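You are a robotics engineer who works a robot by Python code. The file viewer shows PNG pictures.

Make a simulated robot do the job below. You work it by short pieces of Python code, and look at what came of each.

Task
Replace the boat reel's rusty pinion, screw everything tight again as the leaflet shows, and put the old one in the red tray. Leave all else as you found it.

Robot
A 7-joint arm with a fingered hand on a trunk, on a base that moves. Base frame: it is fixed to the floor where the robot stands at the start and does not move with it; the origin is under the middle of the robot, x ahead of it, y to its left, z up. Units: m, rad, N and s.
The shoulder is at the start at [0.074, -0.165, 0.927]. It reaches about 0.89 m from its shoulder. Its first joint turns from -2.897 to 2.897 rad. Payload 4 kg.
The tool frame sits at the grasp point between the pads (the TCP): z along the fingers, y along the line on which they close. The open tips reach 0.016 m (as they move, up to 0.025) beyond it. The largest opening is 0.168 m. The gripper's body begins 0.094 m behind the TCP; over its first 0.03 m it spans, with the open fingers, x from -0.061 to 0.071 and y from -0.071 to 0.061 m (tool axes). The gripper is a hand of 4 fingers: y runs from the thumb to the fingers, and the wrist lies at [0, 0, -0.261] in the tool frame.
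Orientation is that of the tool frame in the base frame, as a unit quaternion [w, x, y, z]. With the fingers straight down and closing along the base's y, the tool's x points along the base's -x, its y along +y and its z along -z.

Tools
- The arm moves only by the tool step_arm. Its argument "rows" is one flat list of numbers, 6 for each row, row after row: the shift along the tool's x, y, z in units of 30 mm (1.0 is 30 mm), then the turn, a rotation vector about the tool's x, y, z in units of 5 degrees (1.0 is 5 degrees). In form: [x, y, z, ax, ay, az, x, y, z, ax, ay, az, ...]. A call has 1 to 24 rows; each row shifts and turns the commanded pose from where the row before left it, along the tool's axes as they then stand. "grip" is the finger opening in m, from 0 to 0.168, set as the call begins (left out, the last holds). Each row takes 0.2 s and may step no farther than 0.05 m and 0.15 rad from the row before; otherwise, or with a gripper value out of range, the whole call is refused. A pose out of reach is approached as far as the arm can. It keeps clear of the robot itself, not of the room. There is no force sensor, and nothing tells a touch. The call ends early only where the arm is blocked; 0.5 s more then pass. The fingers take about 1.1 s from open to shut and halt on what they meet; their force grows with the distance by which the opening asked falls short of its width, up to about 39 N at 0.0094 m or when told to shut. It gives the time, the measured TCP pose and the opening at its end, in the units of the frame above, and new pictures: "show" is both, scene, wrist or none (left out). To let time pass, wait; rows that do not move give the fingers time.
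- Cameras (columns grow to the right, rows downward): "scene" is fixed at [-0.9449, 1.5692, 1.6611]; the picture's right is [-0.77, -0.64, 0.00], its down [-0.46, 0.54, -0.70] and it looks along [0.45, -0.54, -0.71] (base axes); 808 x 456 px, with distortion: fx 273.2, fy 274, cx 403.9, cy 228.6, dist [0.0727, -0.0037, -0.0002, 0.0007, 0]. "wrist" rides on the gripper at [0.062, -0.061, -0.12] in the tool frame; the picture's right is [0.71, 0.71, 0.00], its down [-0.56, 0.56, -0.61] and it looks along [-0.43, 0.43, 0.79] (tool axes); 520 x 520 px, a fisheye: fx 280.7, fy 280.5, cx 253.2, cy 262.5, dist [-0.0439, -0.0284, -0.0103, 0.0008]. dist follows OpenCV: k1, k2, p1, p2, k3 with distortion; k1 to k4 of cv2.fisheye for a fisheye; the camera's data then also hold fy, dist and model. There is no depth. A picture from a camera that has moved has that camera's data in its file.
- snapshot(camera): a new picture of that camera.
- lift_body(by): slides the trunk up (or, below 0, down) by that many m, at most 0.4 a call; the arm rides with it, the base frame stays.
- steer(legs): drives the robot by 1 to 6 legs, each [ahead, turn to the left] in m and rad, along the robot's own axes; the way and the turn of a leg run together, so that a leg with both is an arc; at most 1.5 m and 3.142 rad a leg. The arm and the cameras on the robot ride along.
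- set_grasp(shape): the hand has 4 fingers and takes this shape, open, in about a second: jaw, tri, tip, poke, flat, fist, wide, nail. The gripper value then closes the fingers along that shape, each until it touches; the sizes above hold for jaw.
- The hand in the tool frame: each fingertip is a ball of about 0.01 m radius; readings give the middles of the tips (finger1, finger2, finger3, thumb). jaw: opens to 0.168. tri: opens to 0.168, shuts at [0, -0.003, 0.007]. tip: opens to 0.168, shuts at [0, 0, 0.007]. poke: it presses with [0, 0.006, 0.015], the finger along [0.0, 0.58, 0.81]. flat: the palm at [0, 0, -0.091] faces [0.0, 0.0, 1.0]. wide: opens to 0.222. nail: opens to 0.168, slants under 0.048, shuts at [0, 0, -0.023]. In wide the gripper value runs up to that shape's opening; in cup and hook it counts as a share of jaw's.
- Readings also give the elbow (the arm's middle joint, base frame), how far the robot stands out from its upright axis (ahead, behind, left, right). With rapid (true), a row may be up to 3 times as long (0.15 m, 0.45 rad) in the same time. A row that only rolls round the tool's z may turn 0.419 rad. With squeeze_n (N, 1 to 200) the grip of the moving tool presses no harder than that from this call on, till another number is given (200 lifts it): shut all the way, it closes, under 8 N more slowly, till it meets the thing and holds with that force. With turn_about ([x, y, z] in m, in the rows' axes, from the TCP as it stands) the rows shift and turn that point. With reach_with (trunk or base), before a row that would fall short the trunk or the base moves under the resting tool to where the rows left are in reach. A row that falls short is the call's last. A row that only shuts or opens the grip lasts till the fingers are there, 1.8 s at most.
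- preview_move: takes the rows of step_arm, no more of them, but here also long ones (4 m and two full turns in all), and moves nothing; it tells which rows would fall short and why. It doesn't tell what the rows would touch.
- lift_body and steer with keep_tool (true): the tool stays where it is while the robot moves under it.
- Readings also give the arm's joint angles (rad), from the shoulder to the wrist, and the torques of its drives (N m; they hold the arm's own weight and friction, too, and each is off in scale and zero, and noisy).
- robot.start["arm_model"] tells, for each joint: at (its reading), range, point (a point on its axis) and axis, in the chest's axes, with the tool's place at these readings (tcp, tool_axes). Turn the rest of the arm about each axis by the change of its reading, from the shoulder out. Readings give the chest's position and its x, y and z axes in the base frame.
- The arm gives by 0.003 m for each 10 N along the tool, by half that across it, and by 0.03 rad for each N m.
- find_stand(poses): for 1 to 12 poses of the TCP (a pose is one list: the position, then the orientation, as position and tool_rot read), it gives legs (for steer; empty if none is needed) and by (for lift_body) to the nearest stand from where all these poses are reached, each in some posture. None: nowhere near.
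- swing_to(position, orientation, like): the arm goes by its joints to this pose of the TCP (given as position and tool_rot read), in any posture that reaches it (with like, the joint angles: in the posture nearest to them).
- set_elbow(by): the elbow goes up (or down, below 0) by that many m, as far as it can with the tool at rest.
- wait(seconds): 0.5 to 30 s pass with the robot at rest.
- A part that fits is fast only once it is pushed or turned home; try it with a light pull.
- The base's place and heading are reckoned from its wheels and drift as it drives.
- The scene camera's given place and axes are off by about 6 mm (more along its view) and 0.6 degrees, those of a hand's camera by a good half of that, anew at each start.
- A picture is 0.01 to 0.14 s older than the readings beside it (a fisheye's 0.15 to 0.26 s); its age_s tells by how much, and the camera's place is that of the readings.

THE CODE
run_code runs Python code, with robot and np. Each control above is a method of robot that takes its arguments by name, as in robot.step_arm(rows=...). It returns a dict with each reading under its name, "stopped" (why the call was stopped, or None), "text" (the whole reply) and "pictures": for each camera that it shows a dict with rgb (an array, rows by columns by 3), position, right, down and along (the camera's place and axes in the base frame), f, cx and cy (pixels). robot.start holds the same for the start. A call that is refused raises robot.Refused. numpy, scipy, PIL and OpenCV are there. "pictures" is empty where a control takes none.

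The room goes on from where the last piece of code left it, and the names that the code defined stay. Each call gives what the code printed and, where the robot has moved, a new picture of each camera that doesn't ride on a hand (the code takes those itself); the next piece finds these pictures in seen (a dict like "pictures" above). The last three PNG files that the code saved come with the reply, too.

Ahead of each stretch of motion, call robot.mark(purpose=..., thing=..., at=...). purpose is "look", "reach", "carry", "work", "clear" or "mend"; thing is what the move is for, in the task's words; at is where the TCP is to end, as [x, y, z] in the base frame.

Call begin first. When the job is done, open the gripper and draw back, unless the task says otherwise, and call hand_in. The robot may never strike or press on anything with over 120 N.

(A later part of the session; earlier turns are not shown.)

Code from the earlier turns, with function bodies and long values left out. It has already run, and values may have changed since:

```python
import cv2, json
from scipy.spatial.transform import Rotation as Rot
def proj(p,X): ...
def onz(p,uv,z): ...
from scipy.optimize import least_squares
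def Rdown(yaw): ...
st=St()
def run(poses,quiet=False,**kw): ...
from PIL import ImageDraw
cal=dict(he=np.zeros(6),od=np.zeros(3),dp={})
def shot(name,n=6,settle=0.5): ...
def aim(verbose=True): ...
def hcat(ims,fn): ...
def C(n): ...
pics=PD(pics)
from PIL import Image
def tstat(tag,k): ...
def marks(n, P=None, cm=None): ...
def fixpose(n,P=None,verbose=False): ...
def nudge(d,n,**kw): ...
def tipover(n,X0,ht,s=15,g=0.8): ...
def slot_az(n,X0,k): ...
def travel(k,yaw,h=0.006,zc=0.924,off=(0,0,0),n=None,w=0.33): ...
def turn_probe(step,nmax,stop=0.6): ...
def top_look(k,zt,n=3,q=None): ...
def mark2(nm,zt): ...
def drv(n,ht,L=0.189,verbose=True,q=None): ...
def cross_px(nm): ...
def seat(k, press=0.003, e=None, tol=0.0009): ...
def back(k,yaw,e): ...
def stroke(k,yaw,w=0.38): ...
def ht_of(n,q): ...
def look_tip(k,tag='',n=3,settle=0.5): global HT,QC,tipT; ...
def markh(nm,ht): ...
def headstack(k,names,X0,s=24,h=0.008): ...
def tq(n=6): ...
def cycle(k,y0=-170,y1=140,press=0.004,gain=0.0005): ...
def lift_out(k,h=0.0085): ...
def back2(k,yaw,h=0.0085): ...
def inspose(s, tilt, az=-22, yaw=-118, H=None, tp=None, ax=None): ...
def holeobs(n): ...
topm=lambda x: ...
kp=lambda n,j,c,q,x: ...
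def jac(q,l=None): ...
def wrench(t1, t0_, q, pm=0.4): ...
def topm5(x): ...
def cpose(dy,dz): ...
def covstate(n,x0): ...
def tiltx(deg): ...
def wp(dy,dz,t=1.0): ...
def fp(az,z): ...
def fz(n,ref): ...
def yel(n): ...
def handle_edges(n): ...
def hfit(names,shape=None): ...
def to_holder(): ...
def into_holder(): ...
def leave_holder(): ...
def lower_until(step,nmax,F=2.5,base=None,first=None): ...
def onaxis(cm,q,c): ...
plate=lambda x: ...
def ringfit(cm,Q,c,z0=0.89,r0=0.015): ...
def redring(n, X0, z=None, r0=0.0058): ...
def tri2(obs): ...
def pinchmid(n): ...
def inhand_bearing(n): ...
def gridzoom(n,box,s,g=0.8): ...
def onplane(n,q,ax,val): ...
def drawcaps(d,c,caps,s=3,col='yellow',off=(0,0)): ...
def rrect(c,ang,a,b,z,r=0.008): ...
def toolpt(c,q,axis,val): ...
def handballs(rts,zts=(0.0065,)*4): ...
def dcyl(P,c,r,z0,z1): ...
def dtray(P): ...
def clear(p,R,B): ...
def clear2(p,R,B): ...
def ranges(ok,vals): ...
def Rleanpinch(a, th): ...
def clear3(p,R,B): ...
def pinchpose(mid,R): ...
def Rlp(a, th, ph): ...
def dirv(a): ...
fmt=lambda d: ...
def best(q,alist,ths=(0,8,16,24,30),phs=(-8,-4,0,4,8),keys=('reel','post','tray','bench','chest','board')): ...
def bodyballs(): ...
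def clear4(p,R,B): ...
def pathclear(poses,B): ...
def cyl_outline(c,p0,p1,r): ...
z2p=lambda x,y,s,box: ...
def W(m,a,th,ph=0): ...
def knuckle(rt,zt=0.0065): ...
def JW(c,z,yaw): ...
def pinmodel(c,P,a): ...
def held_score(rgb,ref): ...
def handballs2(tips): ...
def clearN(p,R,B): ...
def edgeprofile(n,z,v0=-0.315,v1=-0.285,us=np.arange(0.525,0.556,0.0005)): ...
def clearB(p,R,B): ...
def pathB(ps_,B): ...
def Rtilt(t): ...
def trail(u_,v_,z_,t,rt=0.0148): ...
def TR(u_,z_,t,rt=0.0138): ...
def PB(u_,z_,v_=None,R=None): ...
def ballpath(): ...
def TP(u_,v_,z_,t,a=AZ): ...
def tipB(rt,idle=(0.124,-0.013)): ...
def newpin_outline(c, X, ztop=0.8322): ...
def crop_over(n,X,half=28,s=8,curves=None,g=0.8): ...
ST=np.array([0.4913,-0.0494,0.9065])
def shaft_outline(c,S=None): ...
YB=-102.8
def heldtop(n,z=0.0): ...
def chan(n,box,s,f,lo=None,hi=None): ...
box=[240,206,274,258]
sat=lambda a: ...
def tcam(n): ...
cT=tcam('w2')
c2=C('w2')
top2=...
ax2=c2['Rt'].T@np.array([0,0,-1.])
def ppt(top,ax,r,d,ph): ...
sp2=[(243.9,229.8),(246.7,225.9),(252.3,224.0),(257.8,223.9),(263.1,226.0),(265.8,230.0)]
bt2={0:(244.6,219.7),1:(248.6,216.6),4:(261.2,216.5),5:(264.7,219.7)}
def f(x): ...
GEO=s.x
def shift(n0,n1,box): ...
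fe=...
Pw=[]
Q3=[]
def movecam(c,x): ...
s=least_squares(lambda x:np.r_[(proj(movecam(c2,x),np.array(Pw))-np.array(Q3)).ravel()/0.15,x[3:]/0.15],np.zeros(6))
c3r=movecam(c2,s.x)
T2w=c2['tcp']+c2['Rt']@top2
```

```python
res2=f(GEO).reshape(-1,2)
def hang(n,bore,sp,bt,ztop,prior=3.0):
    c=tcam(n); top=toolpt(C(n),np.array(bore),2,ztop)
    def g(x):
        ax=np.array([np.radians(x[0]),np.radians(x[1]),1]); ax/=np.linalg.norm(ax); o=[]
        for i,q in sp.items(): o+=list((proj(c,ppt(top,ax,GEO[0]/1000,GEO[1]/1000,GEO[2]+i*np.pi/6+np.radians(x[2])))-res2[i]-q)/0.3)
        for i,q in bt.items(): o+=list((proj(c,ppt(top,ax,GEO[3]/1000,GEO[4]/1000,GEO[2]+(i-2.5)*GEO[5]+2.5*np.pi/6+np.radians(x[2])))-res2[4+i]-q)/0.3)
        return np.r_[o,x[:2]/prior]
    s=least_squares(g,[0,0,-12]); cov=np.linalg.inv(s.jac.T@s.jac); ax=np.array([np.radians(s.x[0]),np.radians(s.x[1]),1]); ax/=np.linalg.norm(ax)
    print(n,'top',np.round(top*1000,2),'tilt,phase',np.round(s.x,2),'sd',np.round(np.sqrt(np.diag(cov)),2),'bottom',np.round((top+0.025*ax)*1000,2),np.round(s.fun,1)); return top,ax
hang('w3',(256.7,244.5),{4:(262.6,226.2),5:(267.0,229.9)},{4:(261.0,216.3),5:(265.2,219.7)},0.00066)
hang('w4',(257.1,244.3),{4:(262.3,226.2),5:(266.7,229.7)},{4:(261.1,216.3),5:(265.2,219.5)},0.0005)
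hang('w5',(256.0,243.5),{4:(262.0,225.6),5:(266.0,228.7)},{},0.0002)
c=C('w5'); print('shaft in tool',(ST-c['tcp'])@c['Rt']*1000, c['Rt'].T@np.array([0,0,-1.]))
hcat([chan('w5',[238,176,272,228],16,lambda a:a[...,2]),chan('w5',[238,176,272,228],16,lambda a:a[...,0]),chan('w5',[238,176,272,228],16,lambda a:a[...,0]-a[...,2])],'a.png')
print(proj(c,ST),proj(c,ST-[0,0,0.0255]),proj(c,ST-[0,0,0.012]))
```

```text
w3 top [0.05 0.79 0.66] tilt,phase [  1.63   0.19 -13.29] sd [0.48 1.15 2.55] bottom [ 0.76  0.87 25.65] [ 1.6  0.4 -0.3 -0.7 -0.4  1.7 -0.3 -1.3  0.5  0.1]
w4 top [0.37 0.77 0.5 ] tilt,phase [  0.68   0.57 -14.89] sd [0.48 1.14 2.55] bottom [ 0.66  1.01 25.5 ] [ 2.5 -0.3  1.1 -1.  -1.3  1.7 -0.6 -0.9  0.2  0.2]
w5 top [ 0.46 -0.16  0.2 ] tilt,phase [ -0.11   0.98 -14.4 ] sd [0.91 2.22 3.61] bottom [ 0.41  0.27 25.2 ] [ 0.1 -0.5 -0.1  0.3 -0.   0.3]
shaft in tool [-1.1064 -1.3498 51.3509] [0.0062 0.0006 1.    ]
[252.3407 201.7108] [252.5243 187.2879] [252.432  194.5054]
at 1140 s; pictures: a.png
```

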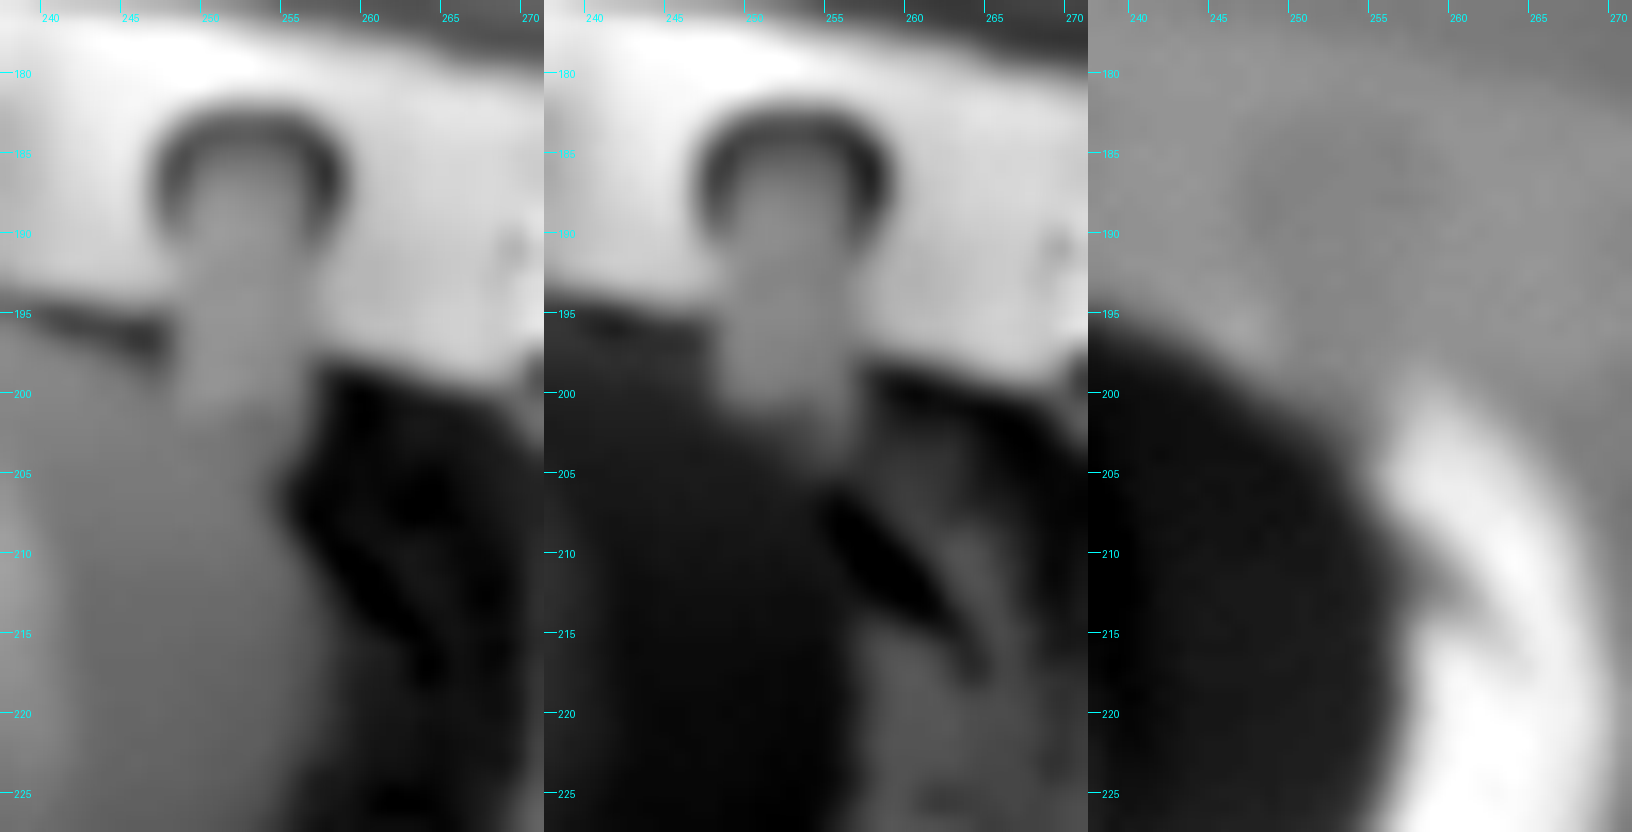

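```python
for n in ['p2','p3','p4','p5','p10','p11','p12','p13','p14','w5']:
    c=C(n); l=pics[n]['last']; print(n,'cmd',np.round(pics[n]['cmd'][0],4),'meas-cmd',np.round((np.array(l['position'])-pics[n]['cmd'][0])*1000,1),'true-cmd',np.round((c['tcp']-pics[n]['cmd'][0])*1000,1),n in cal['dp'])
print(aim(True),st.p)
```

```text
p2 cmd [ 0.4905 -0.0482  0.932 ] meas-cmd [ 1.2 -0.4  1.4] true-cmd [ 0.6 -1.7  0.8] True
p3 cmd [ 0.4903 -0.0466  0.9099] meas-cmd [-0.1 -1.5 -0.1] true-cmd [ 0.  -2.7  0.2] True
p4 cmd [ 0.4912 -0.0458  0.9099] meas-cmd [-0.1 -2.   0.9] true-cmd [ 0.4 -3.3  0. ] True
p5 cmd [ 0.4912 -0.0458  0.9319] meas-cmd [ 0.3 -0.2 -0. ] true-cmd [-0.4 -1.9  0.2] True
p10 cmd [ 0.4908 -0.047   0.932 ] meas-cmd [-0.1  3.5 -0.3] true-cmd [0.7 1.3 0.9] True
p11 cmd [ 0.4906 -0.0496  0.9081] meas-cmd [1.3 0.5 1.1] true-cmd [0.8 0.8 0.6] True
p12 cmd [ 0.4906 -0.0496  0.9081] meas-cmd [ 1.6  0.9 -0.1] true-cmd [0.9 0.6 0.2] True
p13 cmd [ 0.4906 -0.0496  0.9191] meas-cmd [ 0.8  2.1 -0.7] true-cmd [ 1.5  0.7 -0.4] True
p14 cmd [ 0.4906 -0.0496  0.9401] meas-cmd [ 0.3  1.9 -1.9] true-cmd [ 0.5  1.5 -1.7] False
w5 cmd [ 0.4908 -0.0478  0.96  ] meas-cmd [ 1.   1.1 -2.1] true-cmd [ 2.2 -0.5 -2.2] True
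  aim-tracked mm [ 0.8  2.3 -1.8]
[ 0.0008  0.0023 -0.0018] [ 0.4916 -0.0455  0.9582]
at 1140 s; pictures: scene
```

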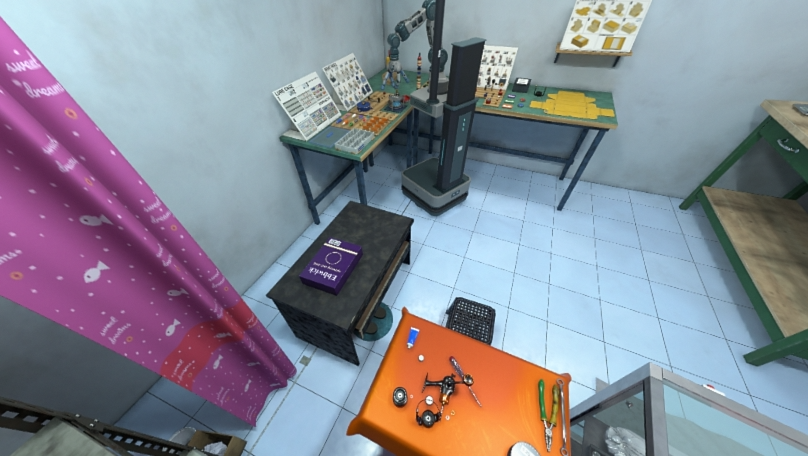

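```python
P0_=st.p.copy(); d_=np.array([-0.00163,-0.00123,-0.0225])
r=run([(P0_+np.array([d_[0]*a,d_[1]*a,d_[2]*b]),st.R) for a,b in((0.5,0.15),(1,0.42),(1,0.7),(1,0.9),(1,1))])
shot('w6'); fixpose('w6',verbose=True); print(st.last['fingertips'])
c=C('w6'); print(c['tcp'],'shaft in tool',(ST-c['tcp'])@c['Rt']*1000, c['Rt'].T@np.array([0,0,-1.]),heldtop('w6'))
Xt=c['tcp']+c['Rt']@np.array([0.00046,-0.00016,0.0002])
hcat([crop_over('w6',Xt-[0,0,0.025],half=40,s=10,curves=lambda c:newpin_outline(c,Xt,Xt[2])+shaft_outline(c)),crop_over('w6',Xt-[0,0,0.025],half=40,s=10)],'a.png')
box=[242,190,276,256]
hcat([chan('w6',box,13,sat,0.0,0.3),chan('w6',box,13,lambda a:a[...,0]),chan('w6',box,13,lambda a:a[...,2])],'b.png')
```

```text
t 1141.2 pos [0.4907, -0.0458, 0.9357] err mm [ 0.7  0.9 -0. ] rot err deg [-0.39  0.13 -0.27] grip 0.0054 stopped None
w6 ['boltBL', 'boltFL', 'T1', 'T2', 'T3'] [ 0.91 -2.11  0.18 -0.03 -0.02  0.02] cost 2.5
[[0.1071, 0.0002, 0.0003], [-0.0001, 0.013, 0.0066], [-0.111, -0.0005, -0.0021], [-0.0002, -0.0132, 0.0071]]
[ 0.4907 -0.0487  0.9357] shaft in tool [-0.3359  0.7357 29.2423] [0.0058 0.     1.    ] (array([255.5456, 243.2052]), array([ 0.0005, -0.0006,  0.    ]))
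at 1142 s; pictures: scene, a.png, b.png
```

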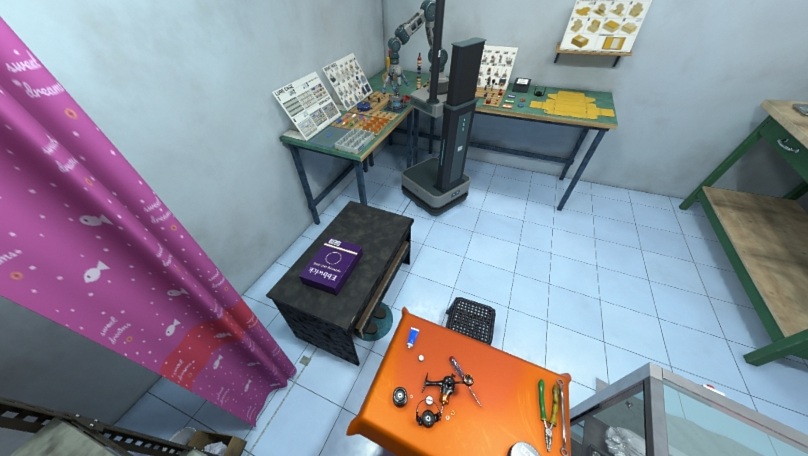

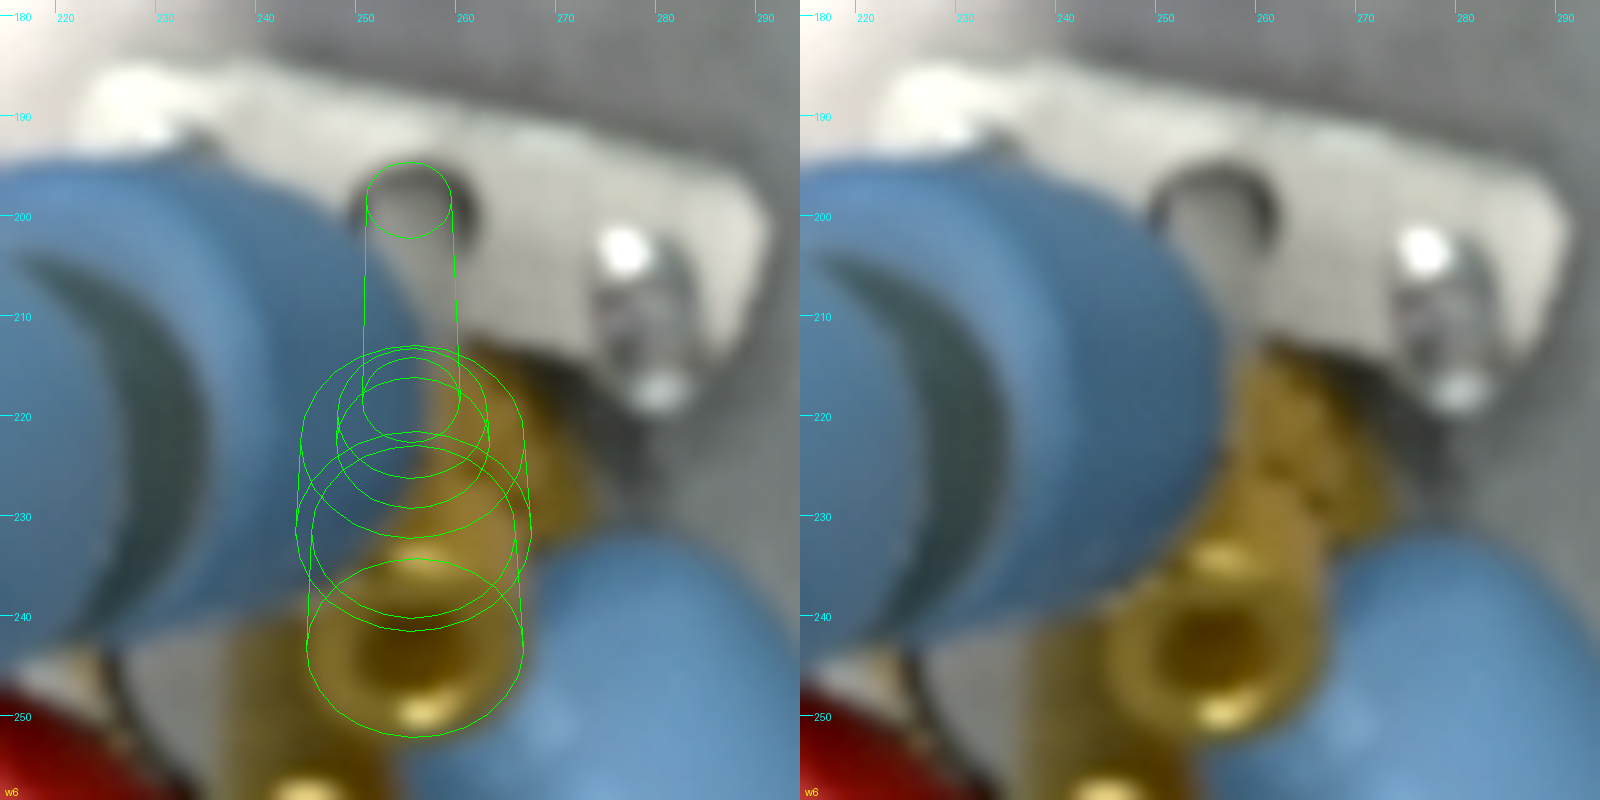

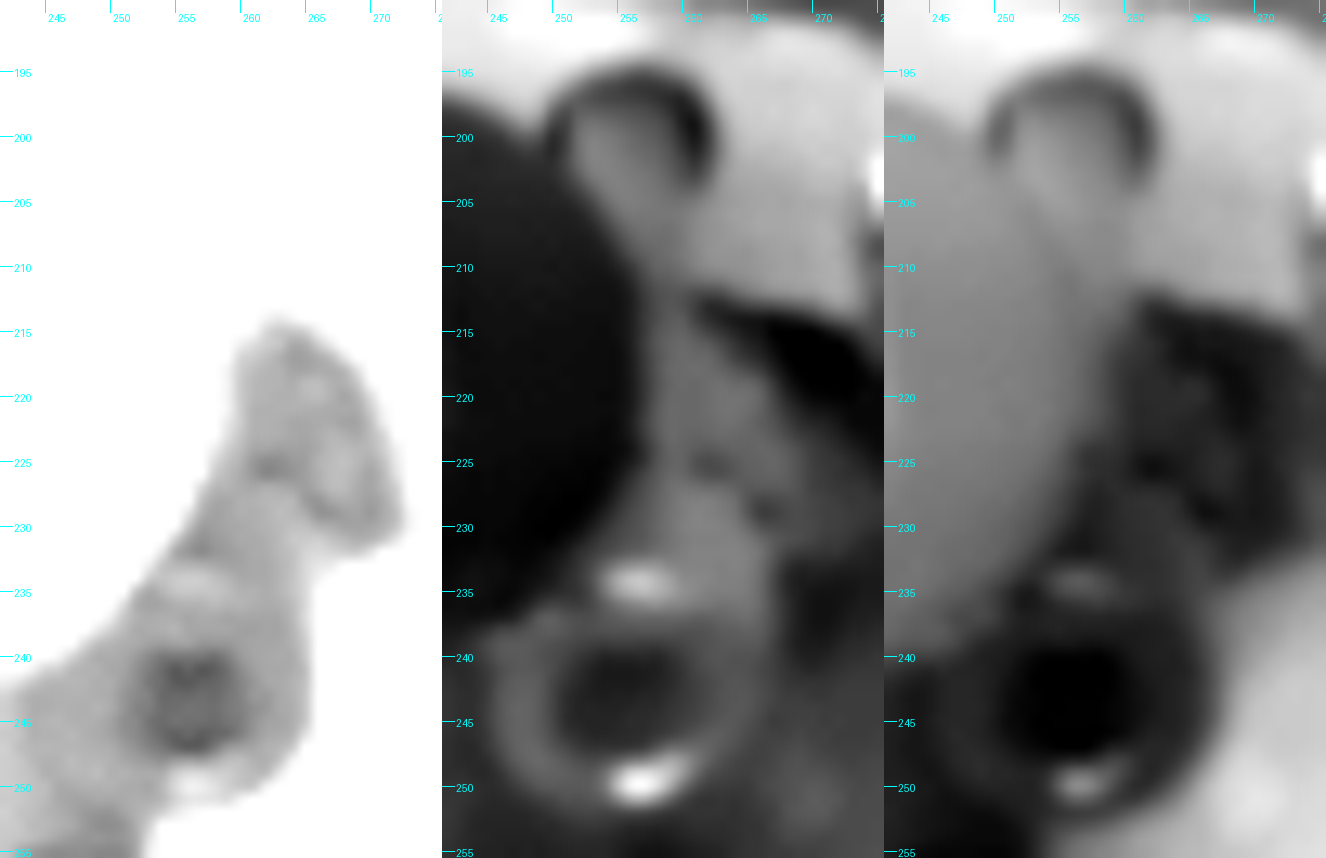

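```python
def pinshot(n):
    shot(n); fixpose(n); c=C(n); S=(ST+np.array([0.0002,0.00015,0])-c['tcp'])@c['Rt']*1000
    print(n,'tcp',np.round(c['tcp'],4),'cmd',np.round(st.p,4),'shaft top in tool',np.round(S,2),'bore px',np.round(heldtop(n)[0],1),'tips',st.last['fingertips'][1],st.last['fingertips'][3])
    Xt=c['tcp']+c['Rt']@np.array([0.00046,-0.00016,0.0002])
    hcat([crop_over(n,Xt-[0,0,0.02],half=40,s=10,curves=lambda c:newpin_outline(c,Xt,Xt[2])+shaft_outline(c)),crop_over(n,Xt-[0,0,0.02],half=40,s=10)],'a.png')
    return S
aim(True); P0_=st.p.copy()
r=run([(P0_+np.array([0.00056,-0.0007,-0.001]),st.R),(P0_+np.array([0.00056,-0.0007,-0.002]),st.R)])
S=pinshot('w7')
```

```text
aim-tracked mm [-0.1 -0.5  0.3]
t 1142.5 pos [0.4904, -0.0475, 0.9325] err mm [-0.1 -0.1 -1.2] rot err deg [-0.23  0.11 -0.44] grip 0.0054 stopped None
w7 tcp [ 0.4915 -0.0493  0.9331] cmd [ 0.4905 -0.0474  0.9337] shaft top in tool [ 0.2  -0.06 26.55] bore px [255.6 243.2] tips [-0.0001, 0.013, 0.0066] [-0.0002, -0.0132, 0.0071]
at 1143 s; pictures: scene, a.png
```

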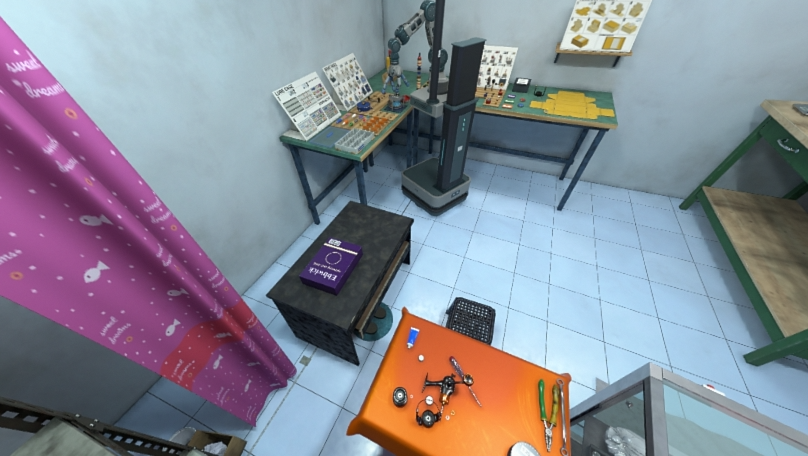

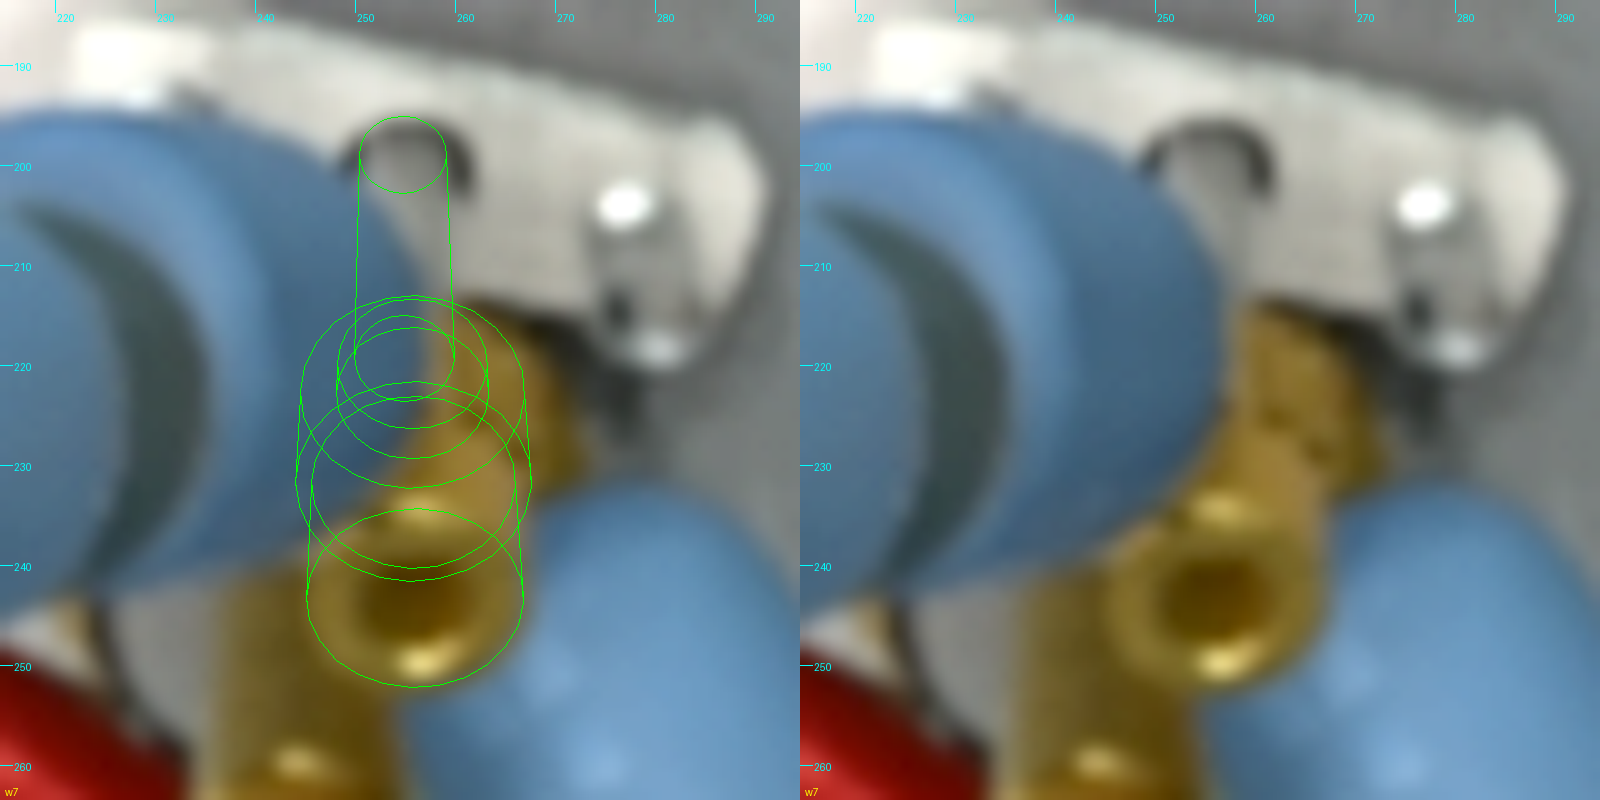

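```python
P0_=st.p.copy(); tq0=np.array(st.last['joint torques'])
r=run([(P0_+np.array([-0.0003,-0.0001,-z]),st.R) for z in (0.0008,0.0018,0.003,0.004)])
S=pinshot('w8'); print(wrench(st.last['joint torques'],tq0,st.last['joint angles'],pm=0.15)[0])
```

```text
t 1144.1 pos [0.4901, -0.0479, 0.9305] err mm [-0.1 -0.4  0.8] rot err deg [-0.32  0.04 -0.44] grip 0.0054 stopped None
w8 tcp [ 0.4906 -0.0498  0.9299] cmd [ 0.4902 -0.0475  0.9297] shaft top in tool [ 0.91  0.69 23.39] bore px [255.7 243.3] tips [-0.0001, 0.013, 0.0066] [-0.0002, -0.0132, 0.0071]
[ 0.07 -0.26  0.12  0.05  0.03 -0.01]
at 1145 s; pictures: scene, a.png
```

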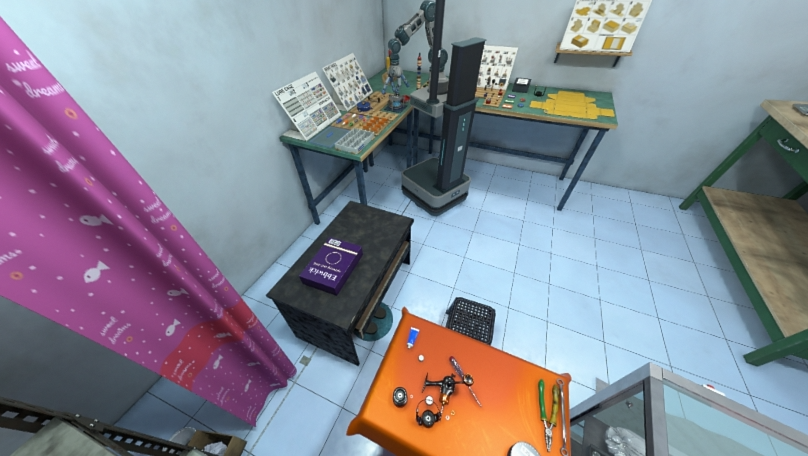

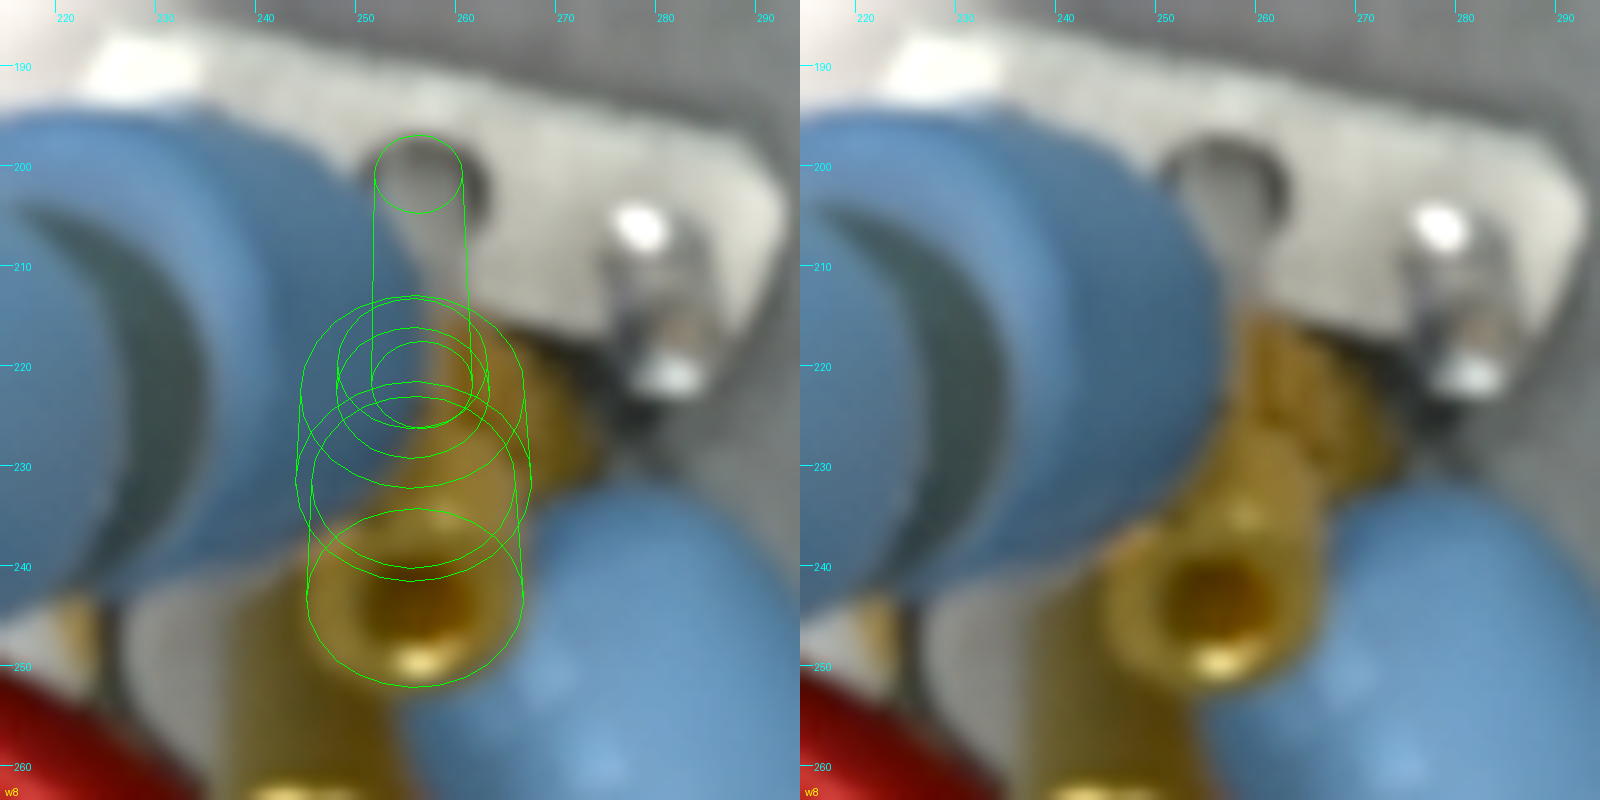

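```python
P0_=st.p.copy()
r=run([(P0_+np.array([0.0003,0.0002,-z]),st.R) for z in (0.0012,0.003,0.005,0.007,0.008)])
S=pinshot('w9'); print(wrench(st.last['joint torques'],tq0,st.last['joint angles'],pm=0.15)[0])
```

```text
t 1146.0 pos [0.4906, -0.0474, 0.9218] err mm [ 0.1 -0.1  0.1] rot err deg [-0.23  0.11 -0.44] grip 0.0055 stopped None
w9 tcp [ 0.4906 -0.0492  0.9217] cmd [ 0.4905 -0.0473  0.9217] shaft top in tool [ 0.28  0.89 15.21] bore px [255.7 242.9] tips [-0.0001, 0.013, 0.0066] [-0.0002, -0.0132, 0.0071]
[-0.9  -0.53  0.73  0.1  -0.06  0.01]
at 1146 s; pictures: scene, a.png
```

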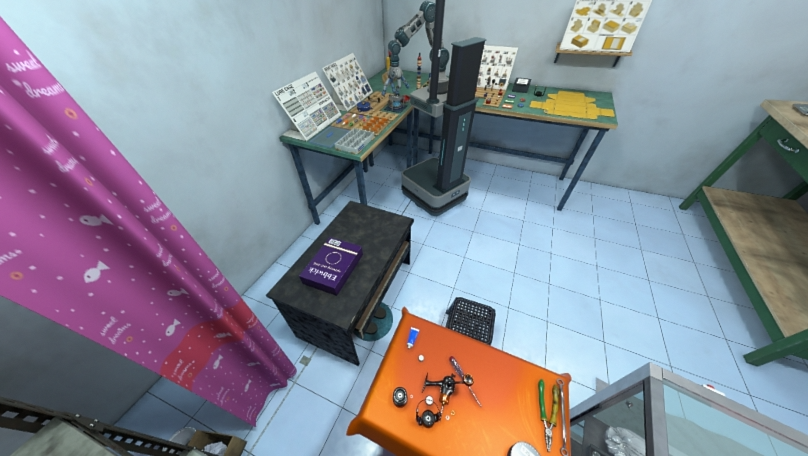

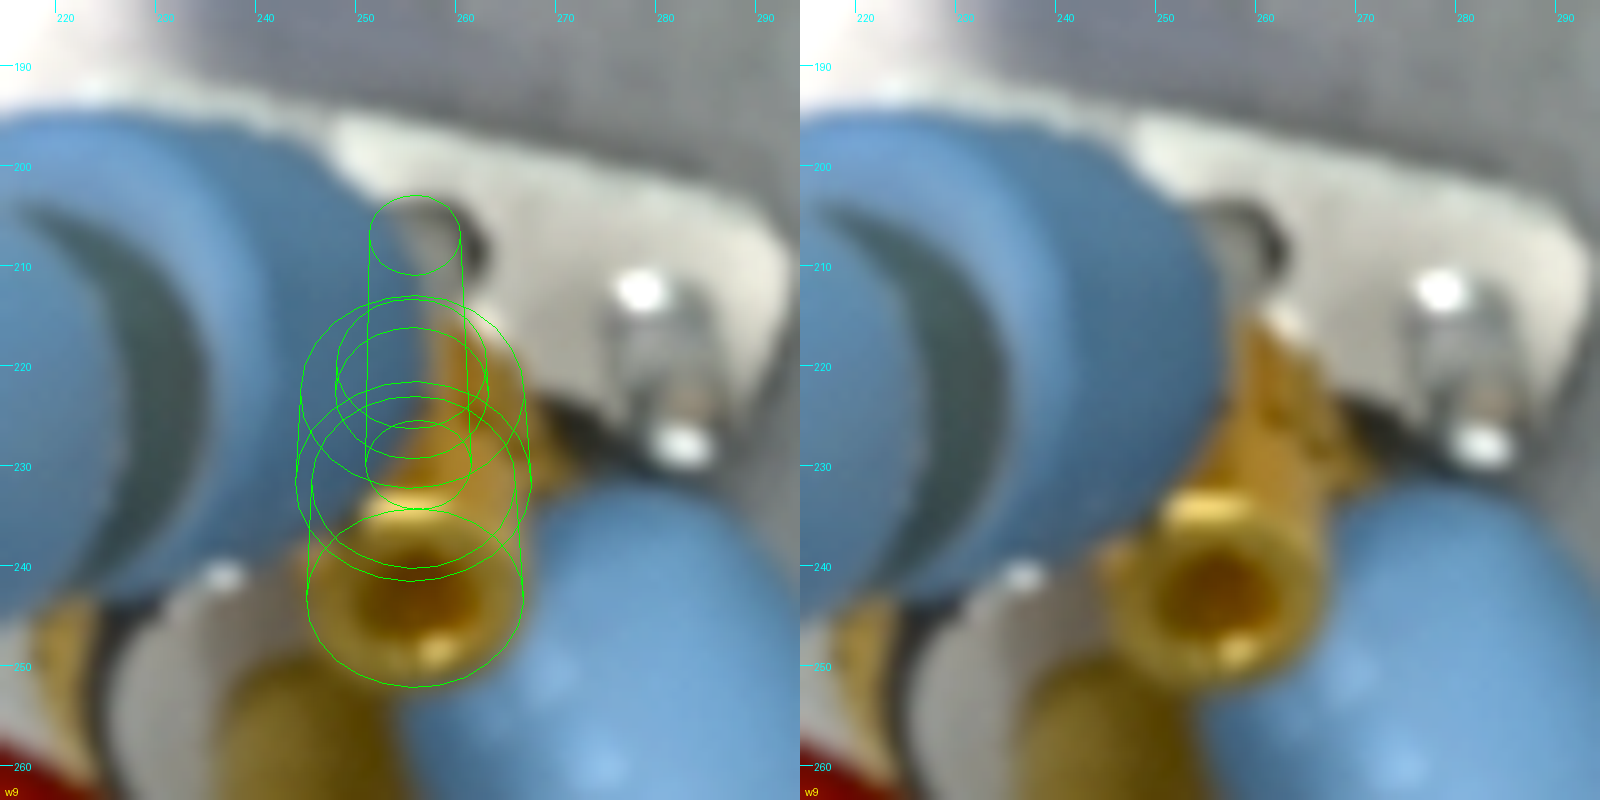

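```python
P0_=st.p.copy()
r=run([(P0_+np.array([0.0004,-0.0001,-z]),st.R) for z in (0.0015,0.004,0.0065,0.009,0.0112,0.0128)])
S=pinshot('w10'); print(wrench(st.last['joint torques'],tq0,st.last['joint angles'],pm=0.15)[0])
Image.fromarray(pics['w10']['rgb'][130:350,150:370]).resize((880,880),Image.BICUBIC).save('b.png')
```

```text
t 1148.0 pos [0.491, -0.0475, 0.9115] err mm [ 0.1 -0.1  2.6] rot err deg [-0.23  0.11 -0.44] grip 0.0058 stopped None
w10 tcp [ 0.4912 -0.0489  0.9118] cmd [ 0.4909 -0.0474  0.9089] shaft top in tool [-0.22  0.38  5.26] bore px [255.  243.9] tips [-0.0001, 0.013, 0.0066] [0.0, -0.0119, 0.0068]
[ 0.13  0.91 -8.65 -0.05  0.02 -0.  ]
at 1149 s; pictures: scene, a.png, b.png
```

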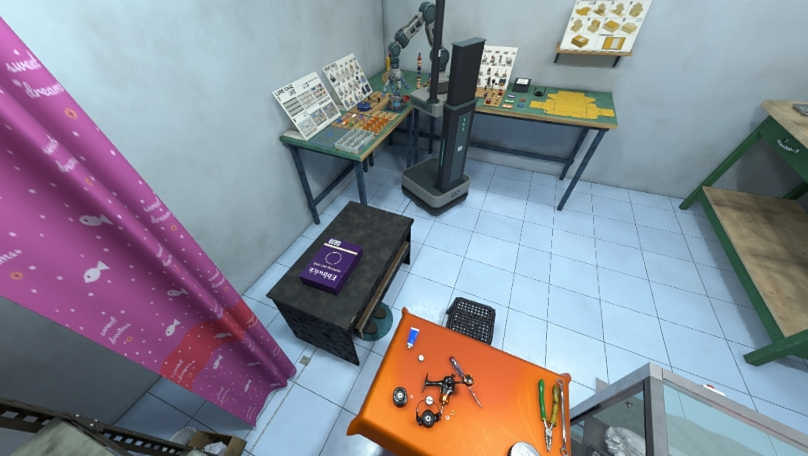

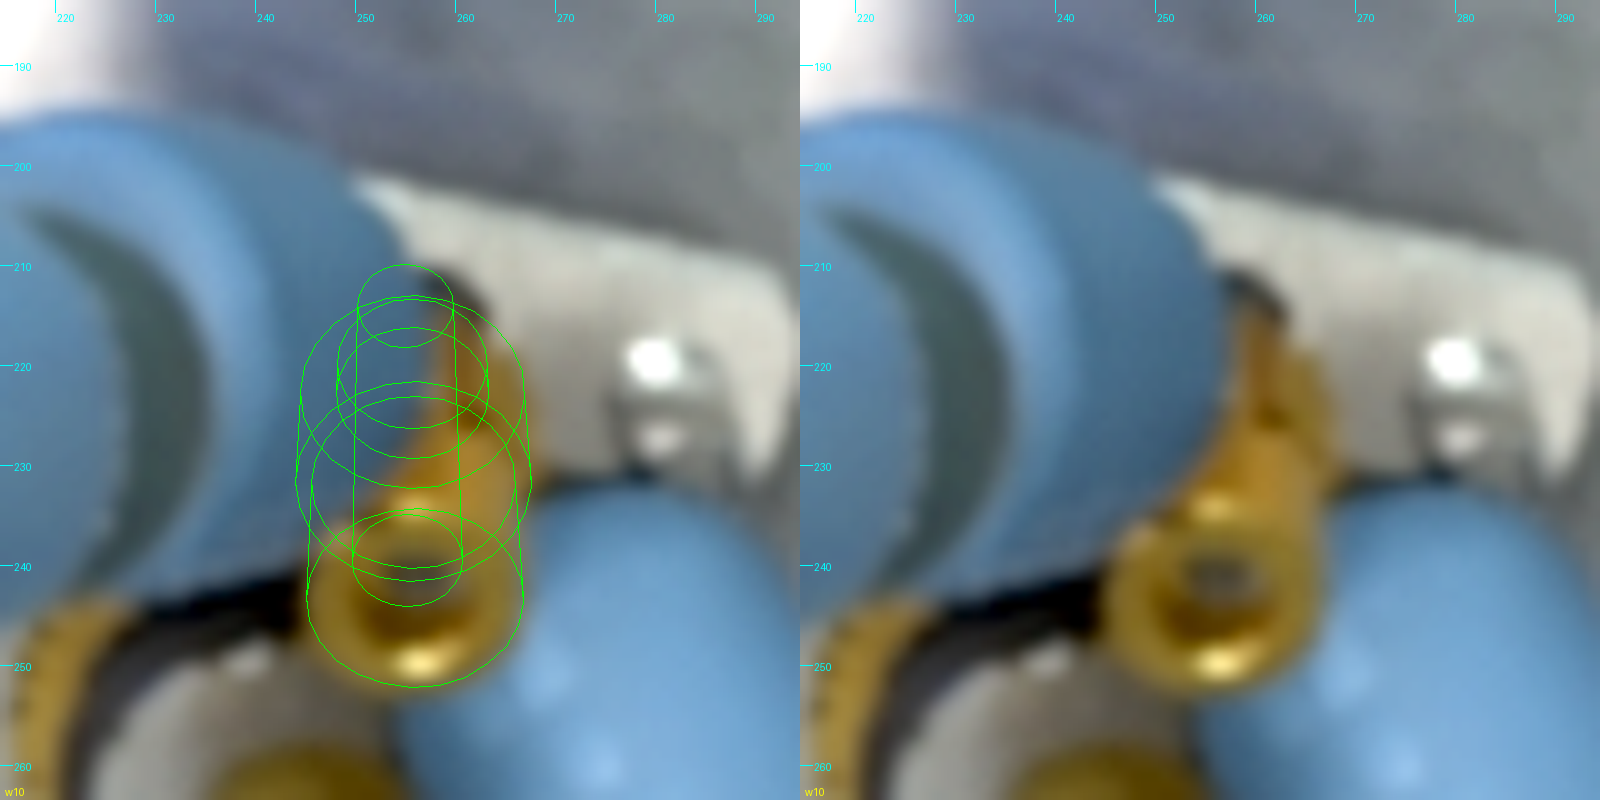

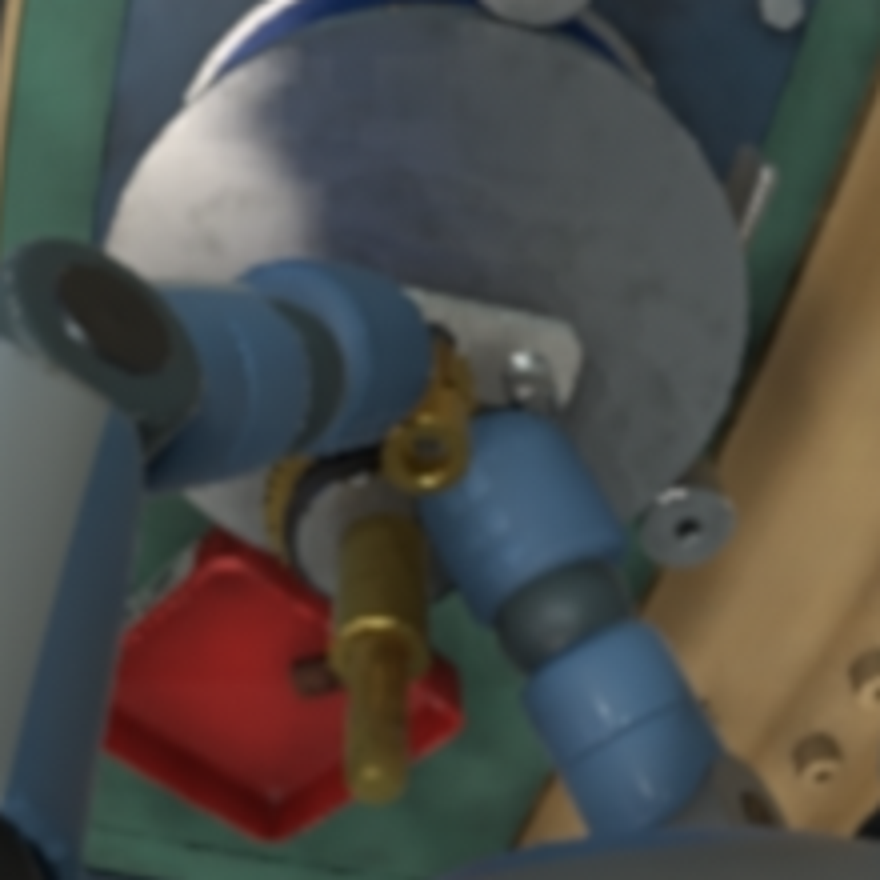

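```python
robot.mark(purpose='work',thing='new pinion',at=[0.4913,-0.0494,0.909])
P0_=st.p.copy()
for dy in (4,8,12,16):
    r=run([(P0_+[0,0,0.0012],Rdown(YB+dy))],quiet=True); st.yaw=YB+dy
    w_=wrench(r['joint torques'],tq0,r['joint angles'],pm=0.15)[0]; print(dy,r['position'],w_,r['fingertips'][1],r['fingertips'][3])
    if w_[2]>-2: break
S=pinshot('w11'); print(wrench(st.last['joint torques'],tq0,st.last['joint angles'],pm=0.15)[0])
```

```text
4 [0.4911, -0.0476, 0.9115] [ 0.79 -0.88 -6.34  0.21  0.11  0.04] [-0.0001, 0.013, 0.0066] [0.0, -0.0119, 0.0068]
8 [0.4909, -0.0474, 0.9115] [-0.25  0.23 -6.88  0.06 -0.02  0.06] [-0.0001, 0.013, 0.0066] [0.0, -0.0119, 0.0068]
12 [0.4907, -0.0475, 0.9113] [ 0.76 -0.15 -6.66  0.12  0.08  0.02] [-0.0001, 0.013, 0.0066] [0.0, -0.0119, 0.0068]
16 [0.4909, -0.0478, 0.9114] [ 0.58 -0.58 -6.38  0.21  0.09  0.02] [-0.0001, 0.013, 0.0066] [0.0, -0.0119, 0.0068]
w11 tcp [ 0.4911 -0.0495  0.9116] cmd [ 0.4909 -0.0474  0.9101] shaft top in tool [0.26 0.45 5.07] bore px [256.2 243.3] tips [-0.0001, 0.013, 0.0066] [0.0, -0.0119, 0.0068]
[ 0.69 -0.04 -5.99 -0.01  0.02 -0.02]
at 1151 s; pictures: scene, a.png
```

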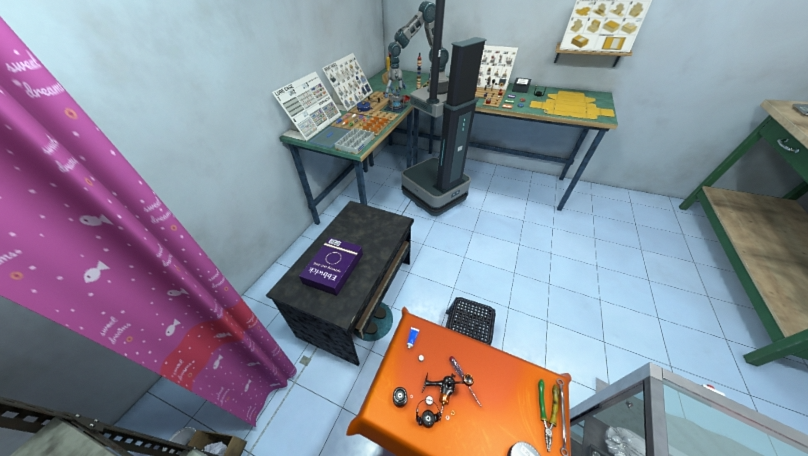

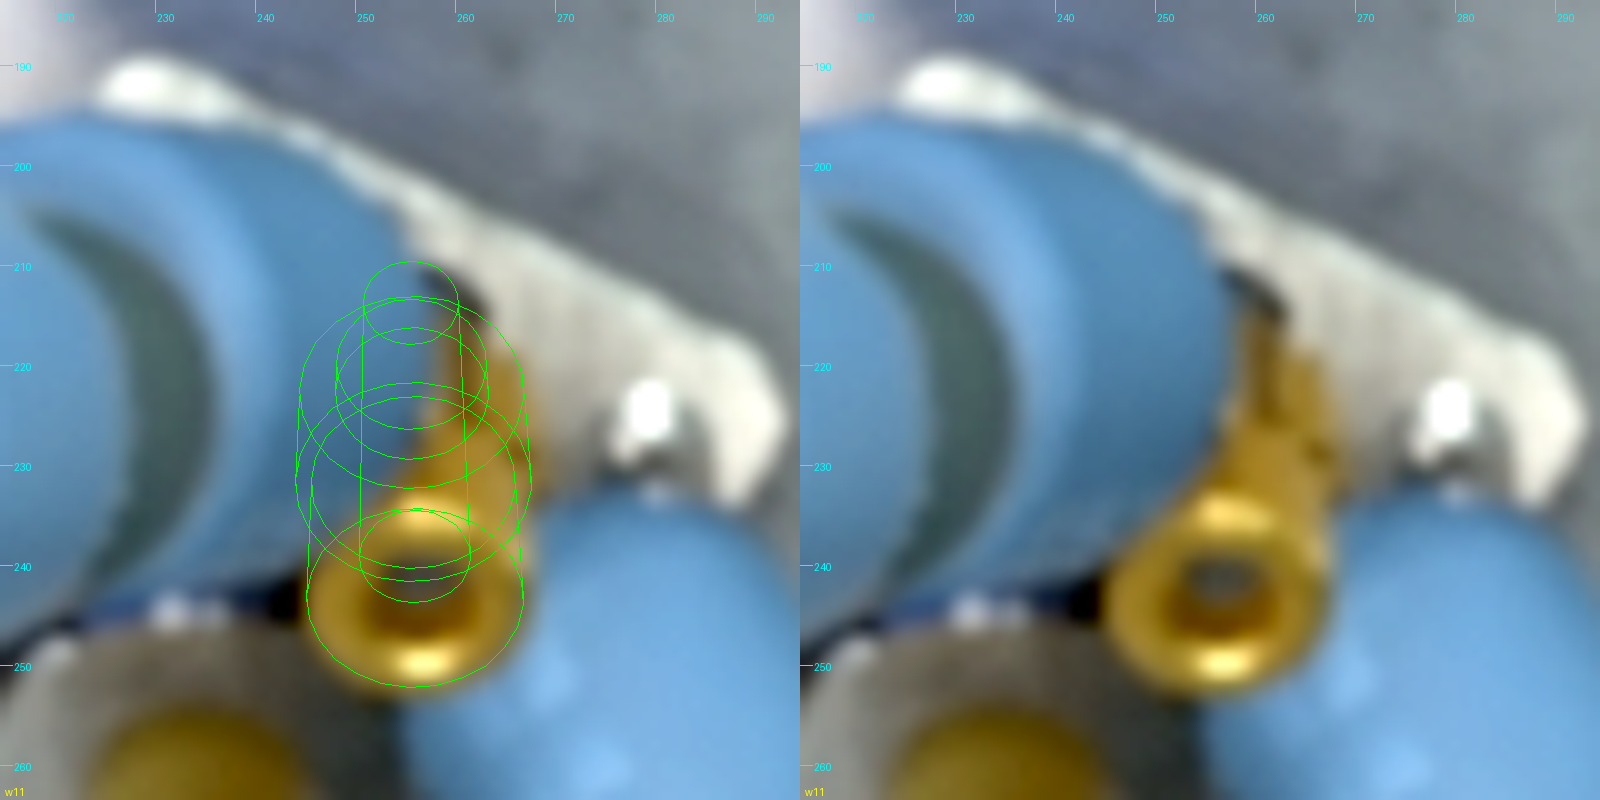

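```python
def ringc(C0,r,n=49): return [np.array(C0)+r*np.array([np.cos(t),np.sin(t),0]) for t in np.linspace(0,2*np.pi,n)]
G0=np.array([0.4995,-0.0743,0.889])
ims=[crop_over(n,G0,half=48,s=10,g=0.6) for n in ['p1','p11']]
hcat(ims,'a.png')
ims=[crop_over(n,G0,half=48,s=10,g=0.6) for n in ['p10','p2']]
hcat(ims,'b.png')
ims=[crop_over(n,G0,half=48,s=10,g=0.6) for n in ['w10','w11']]
hcat(ims,'c.png')
```

```text
at 1151 s; pictures: a.png, b.png, c.png
```

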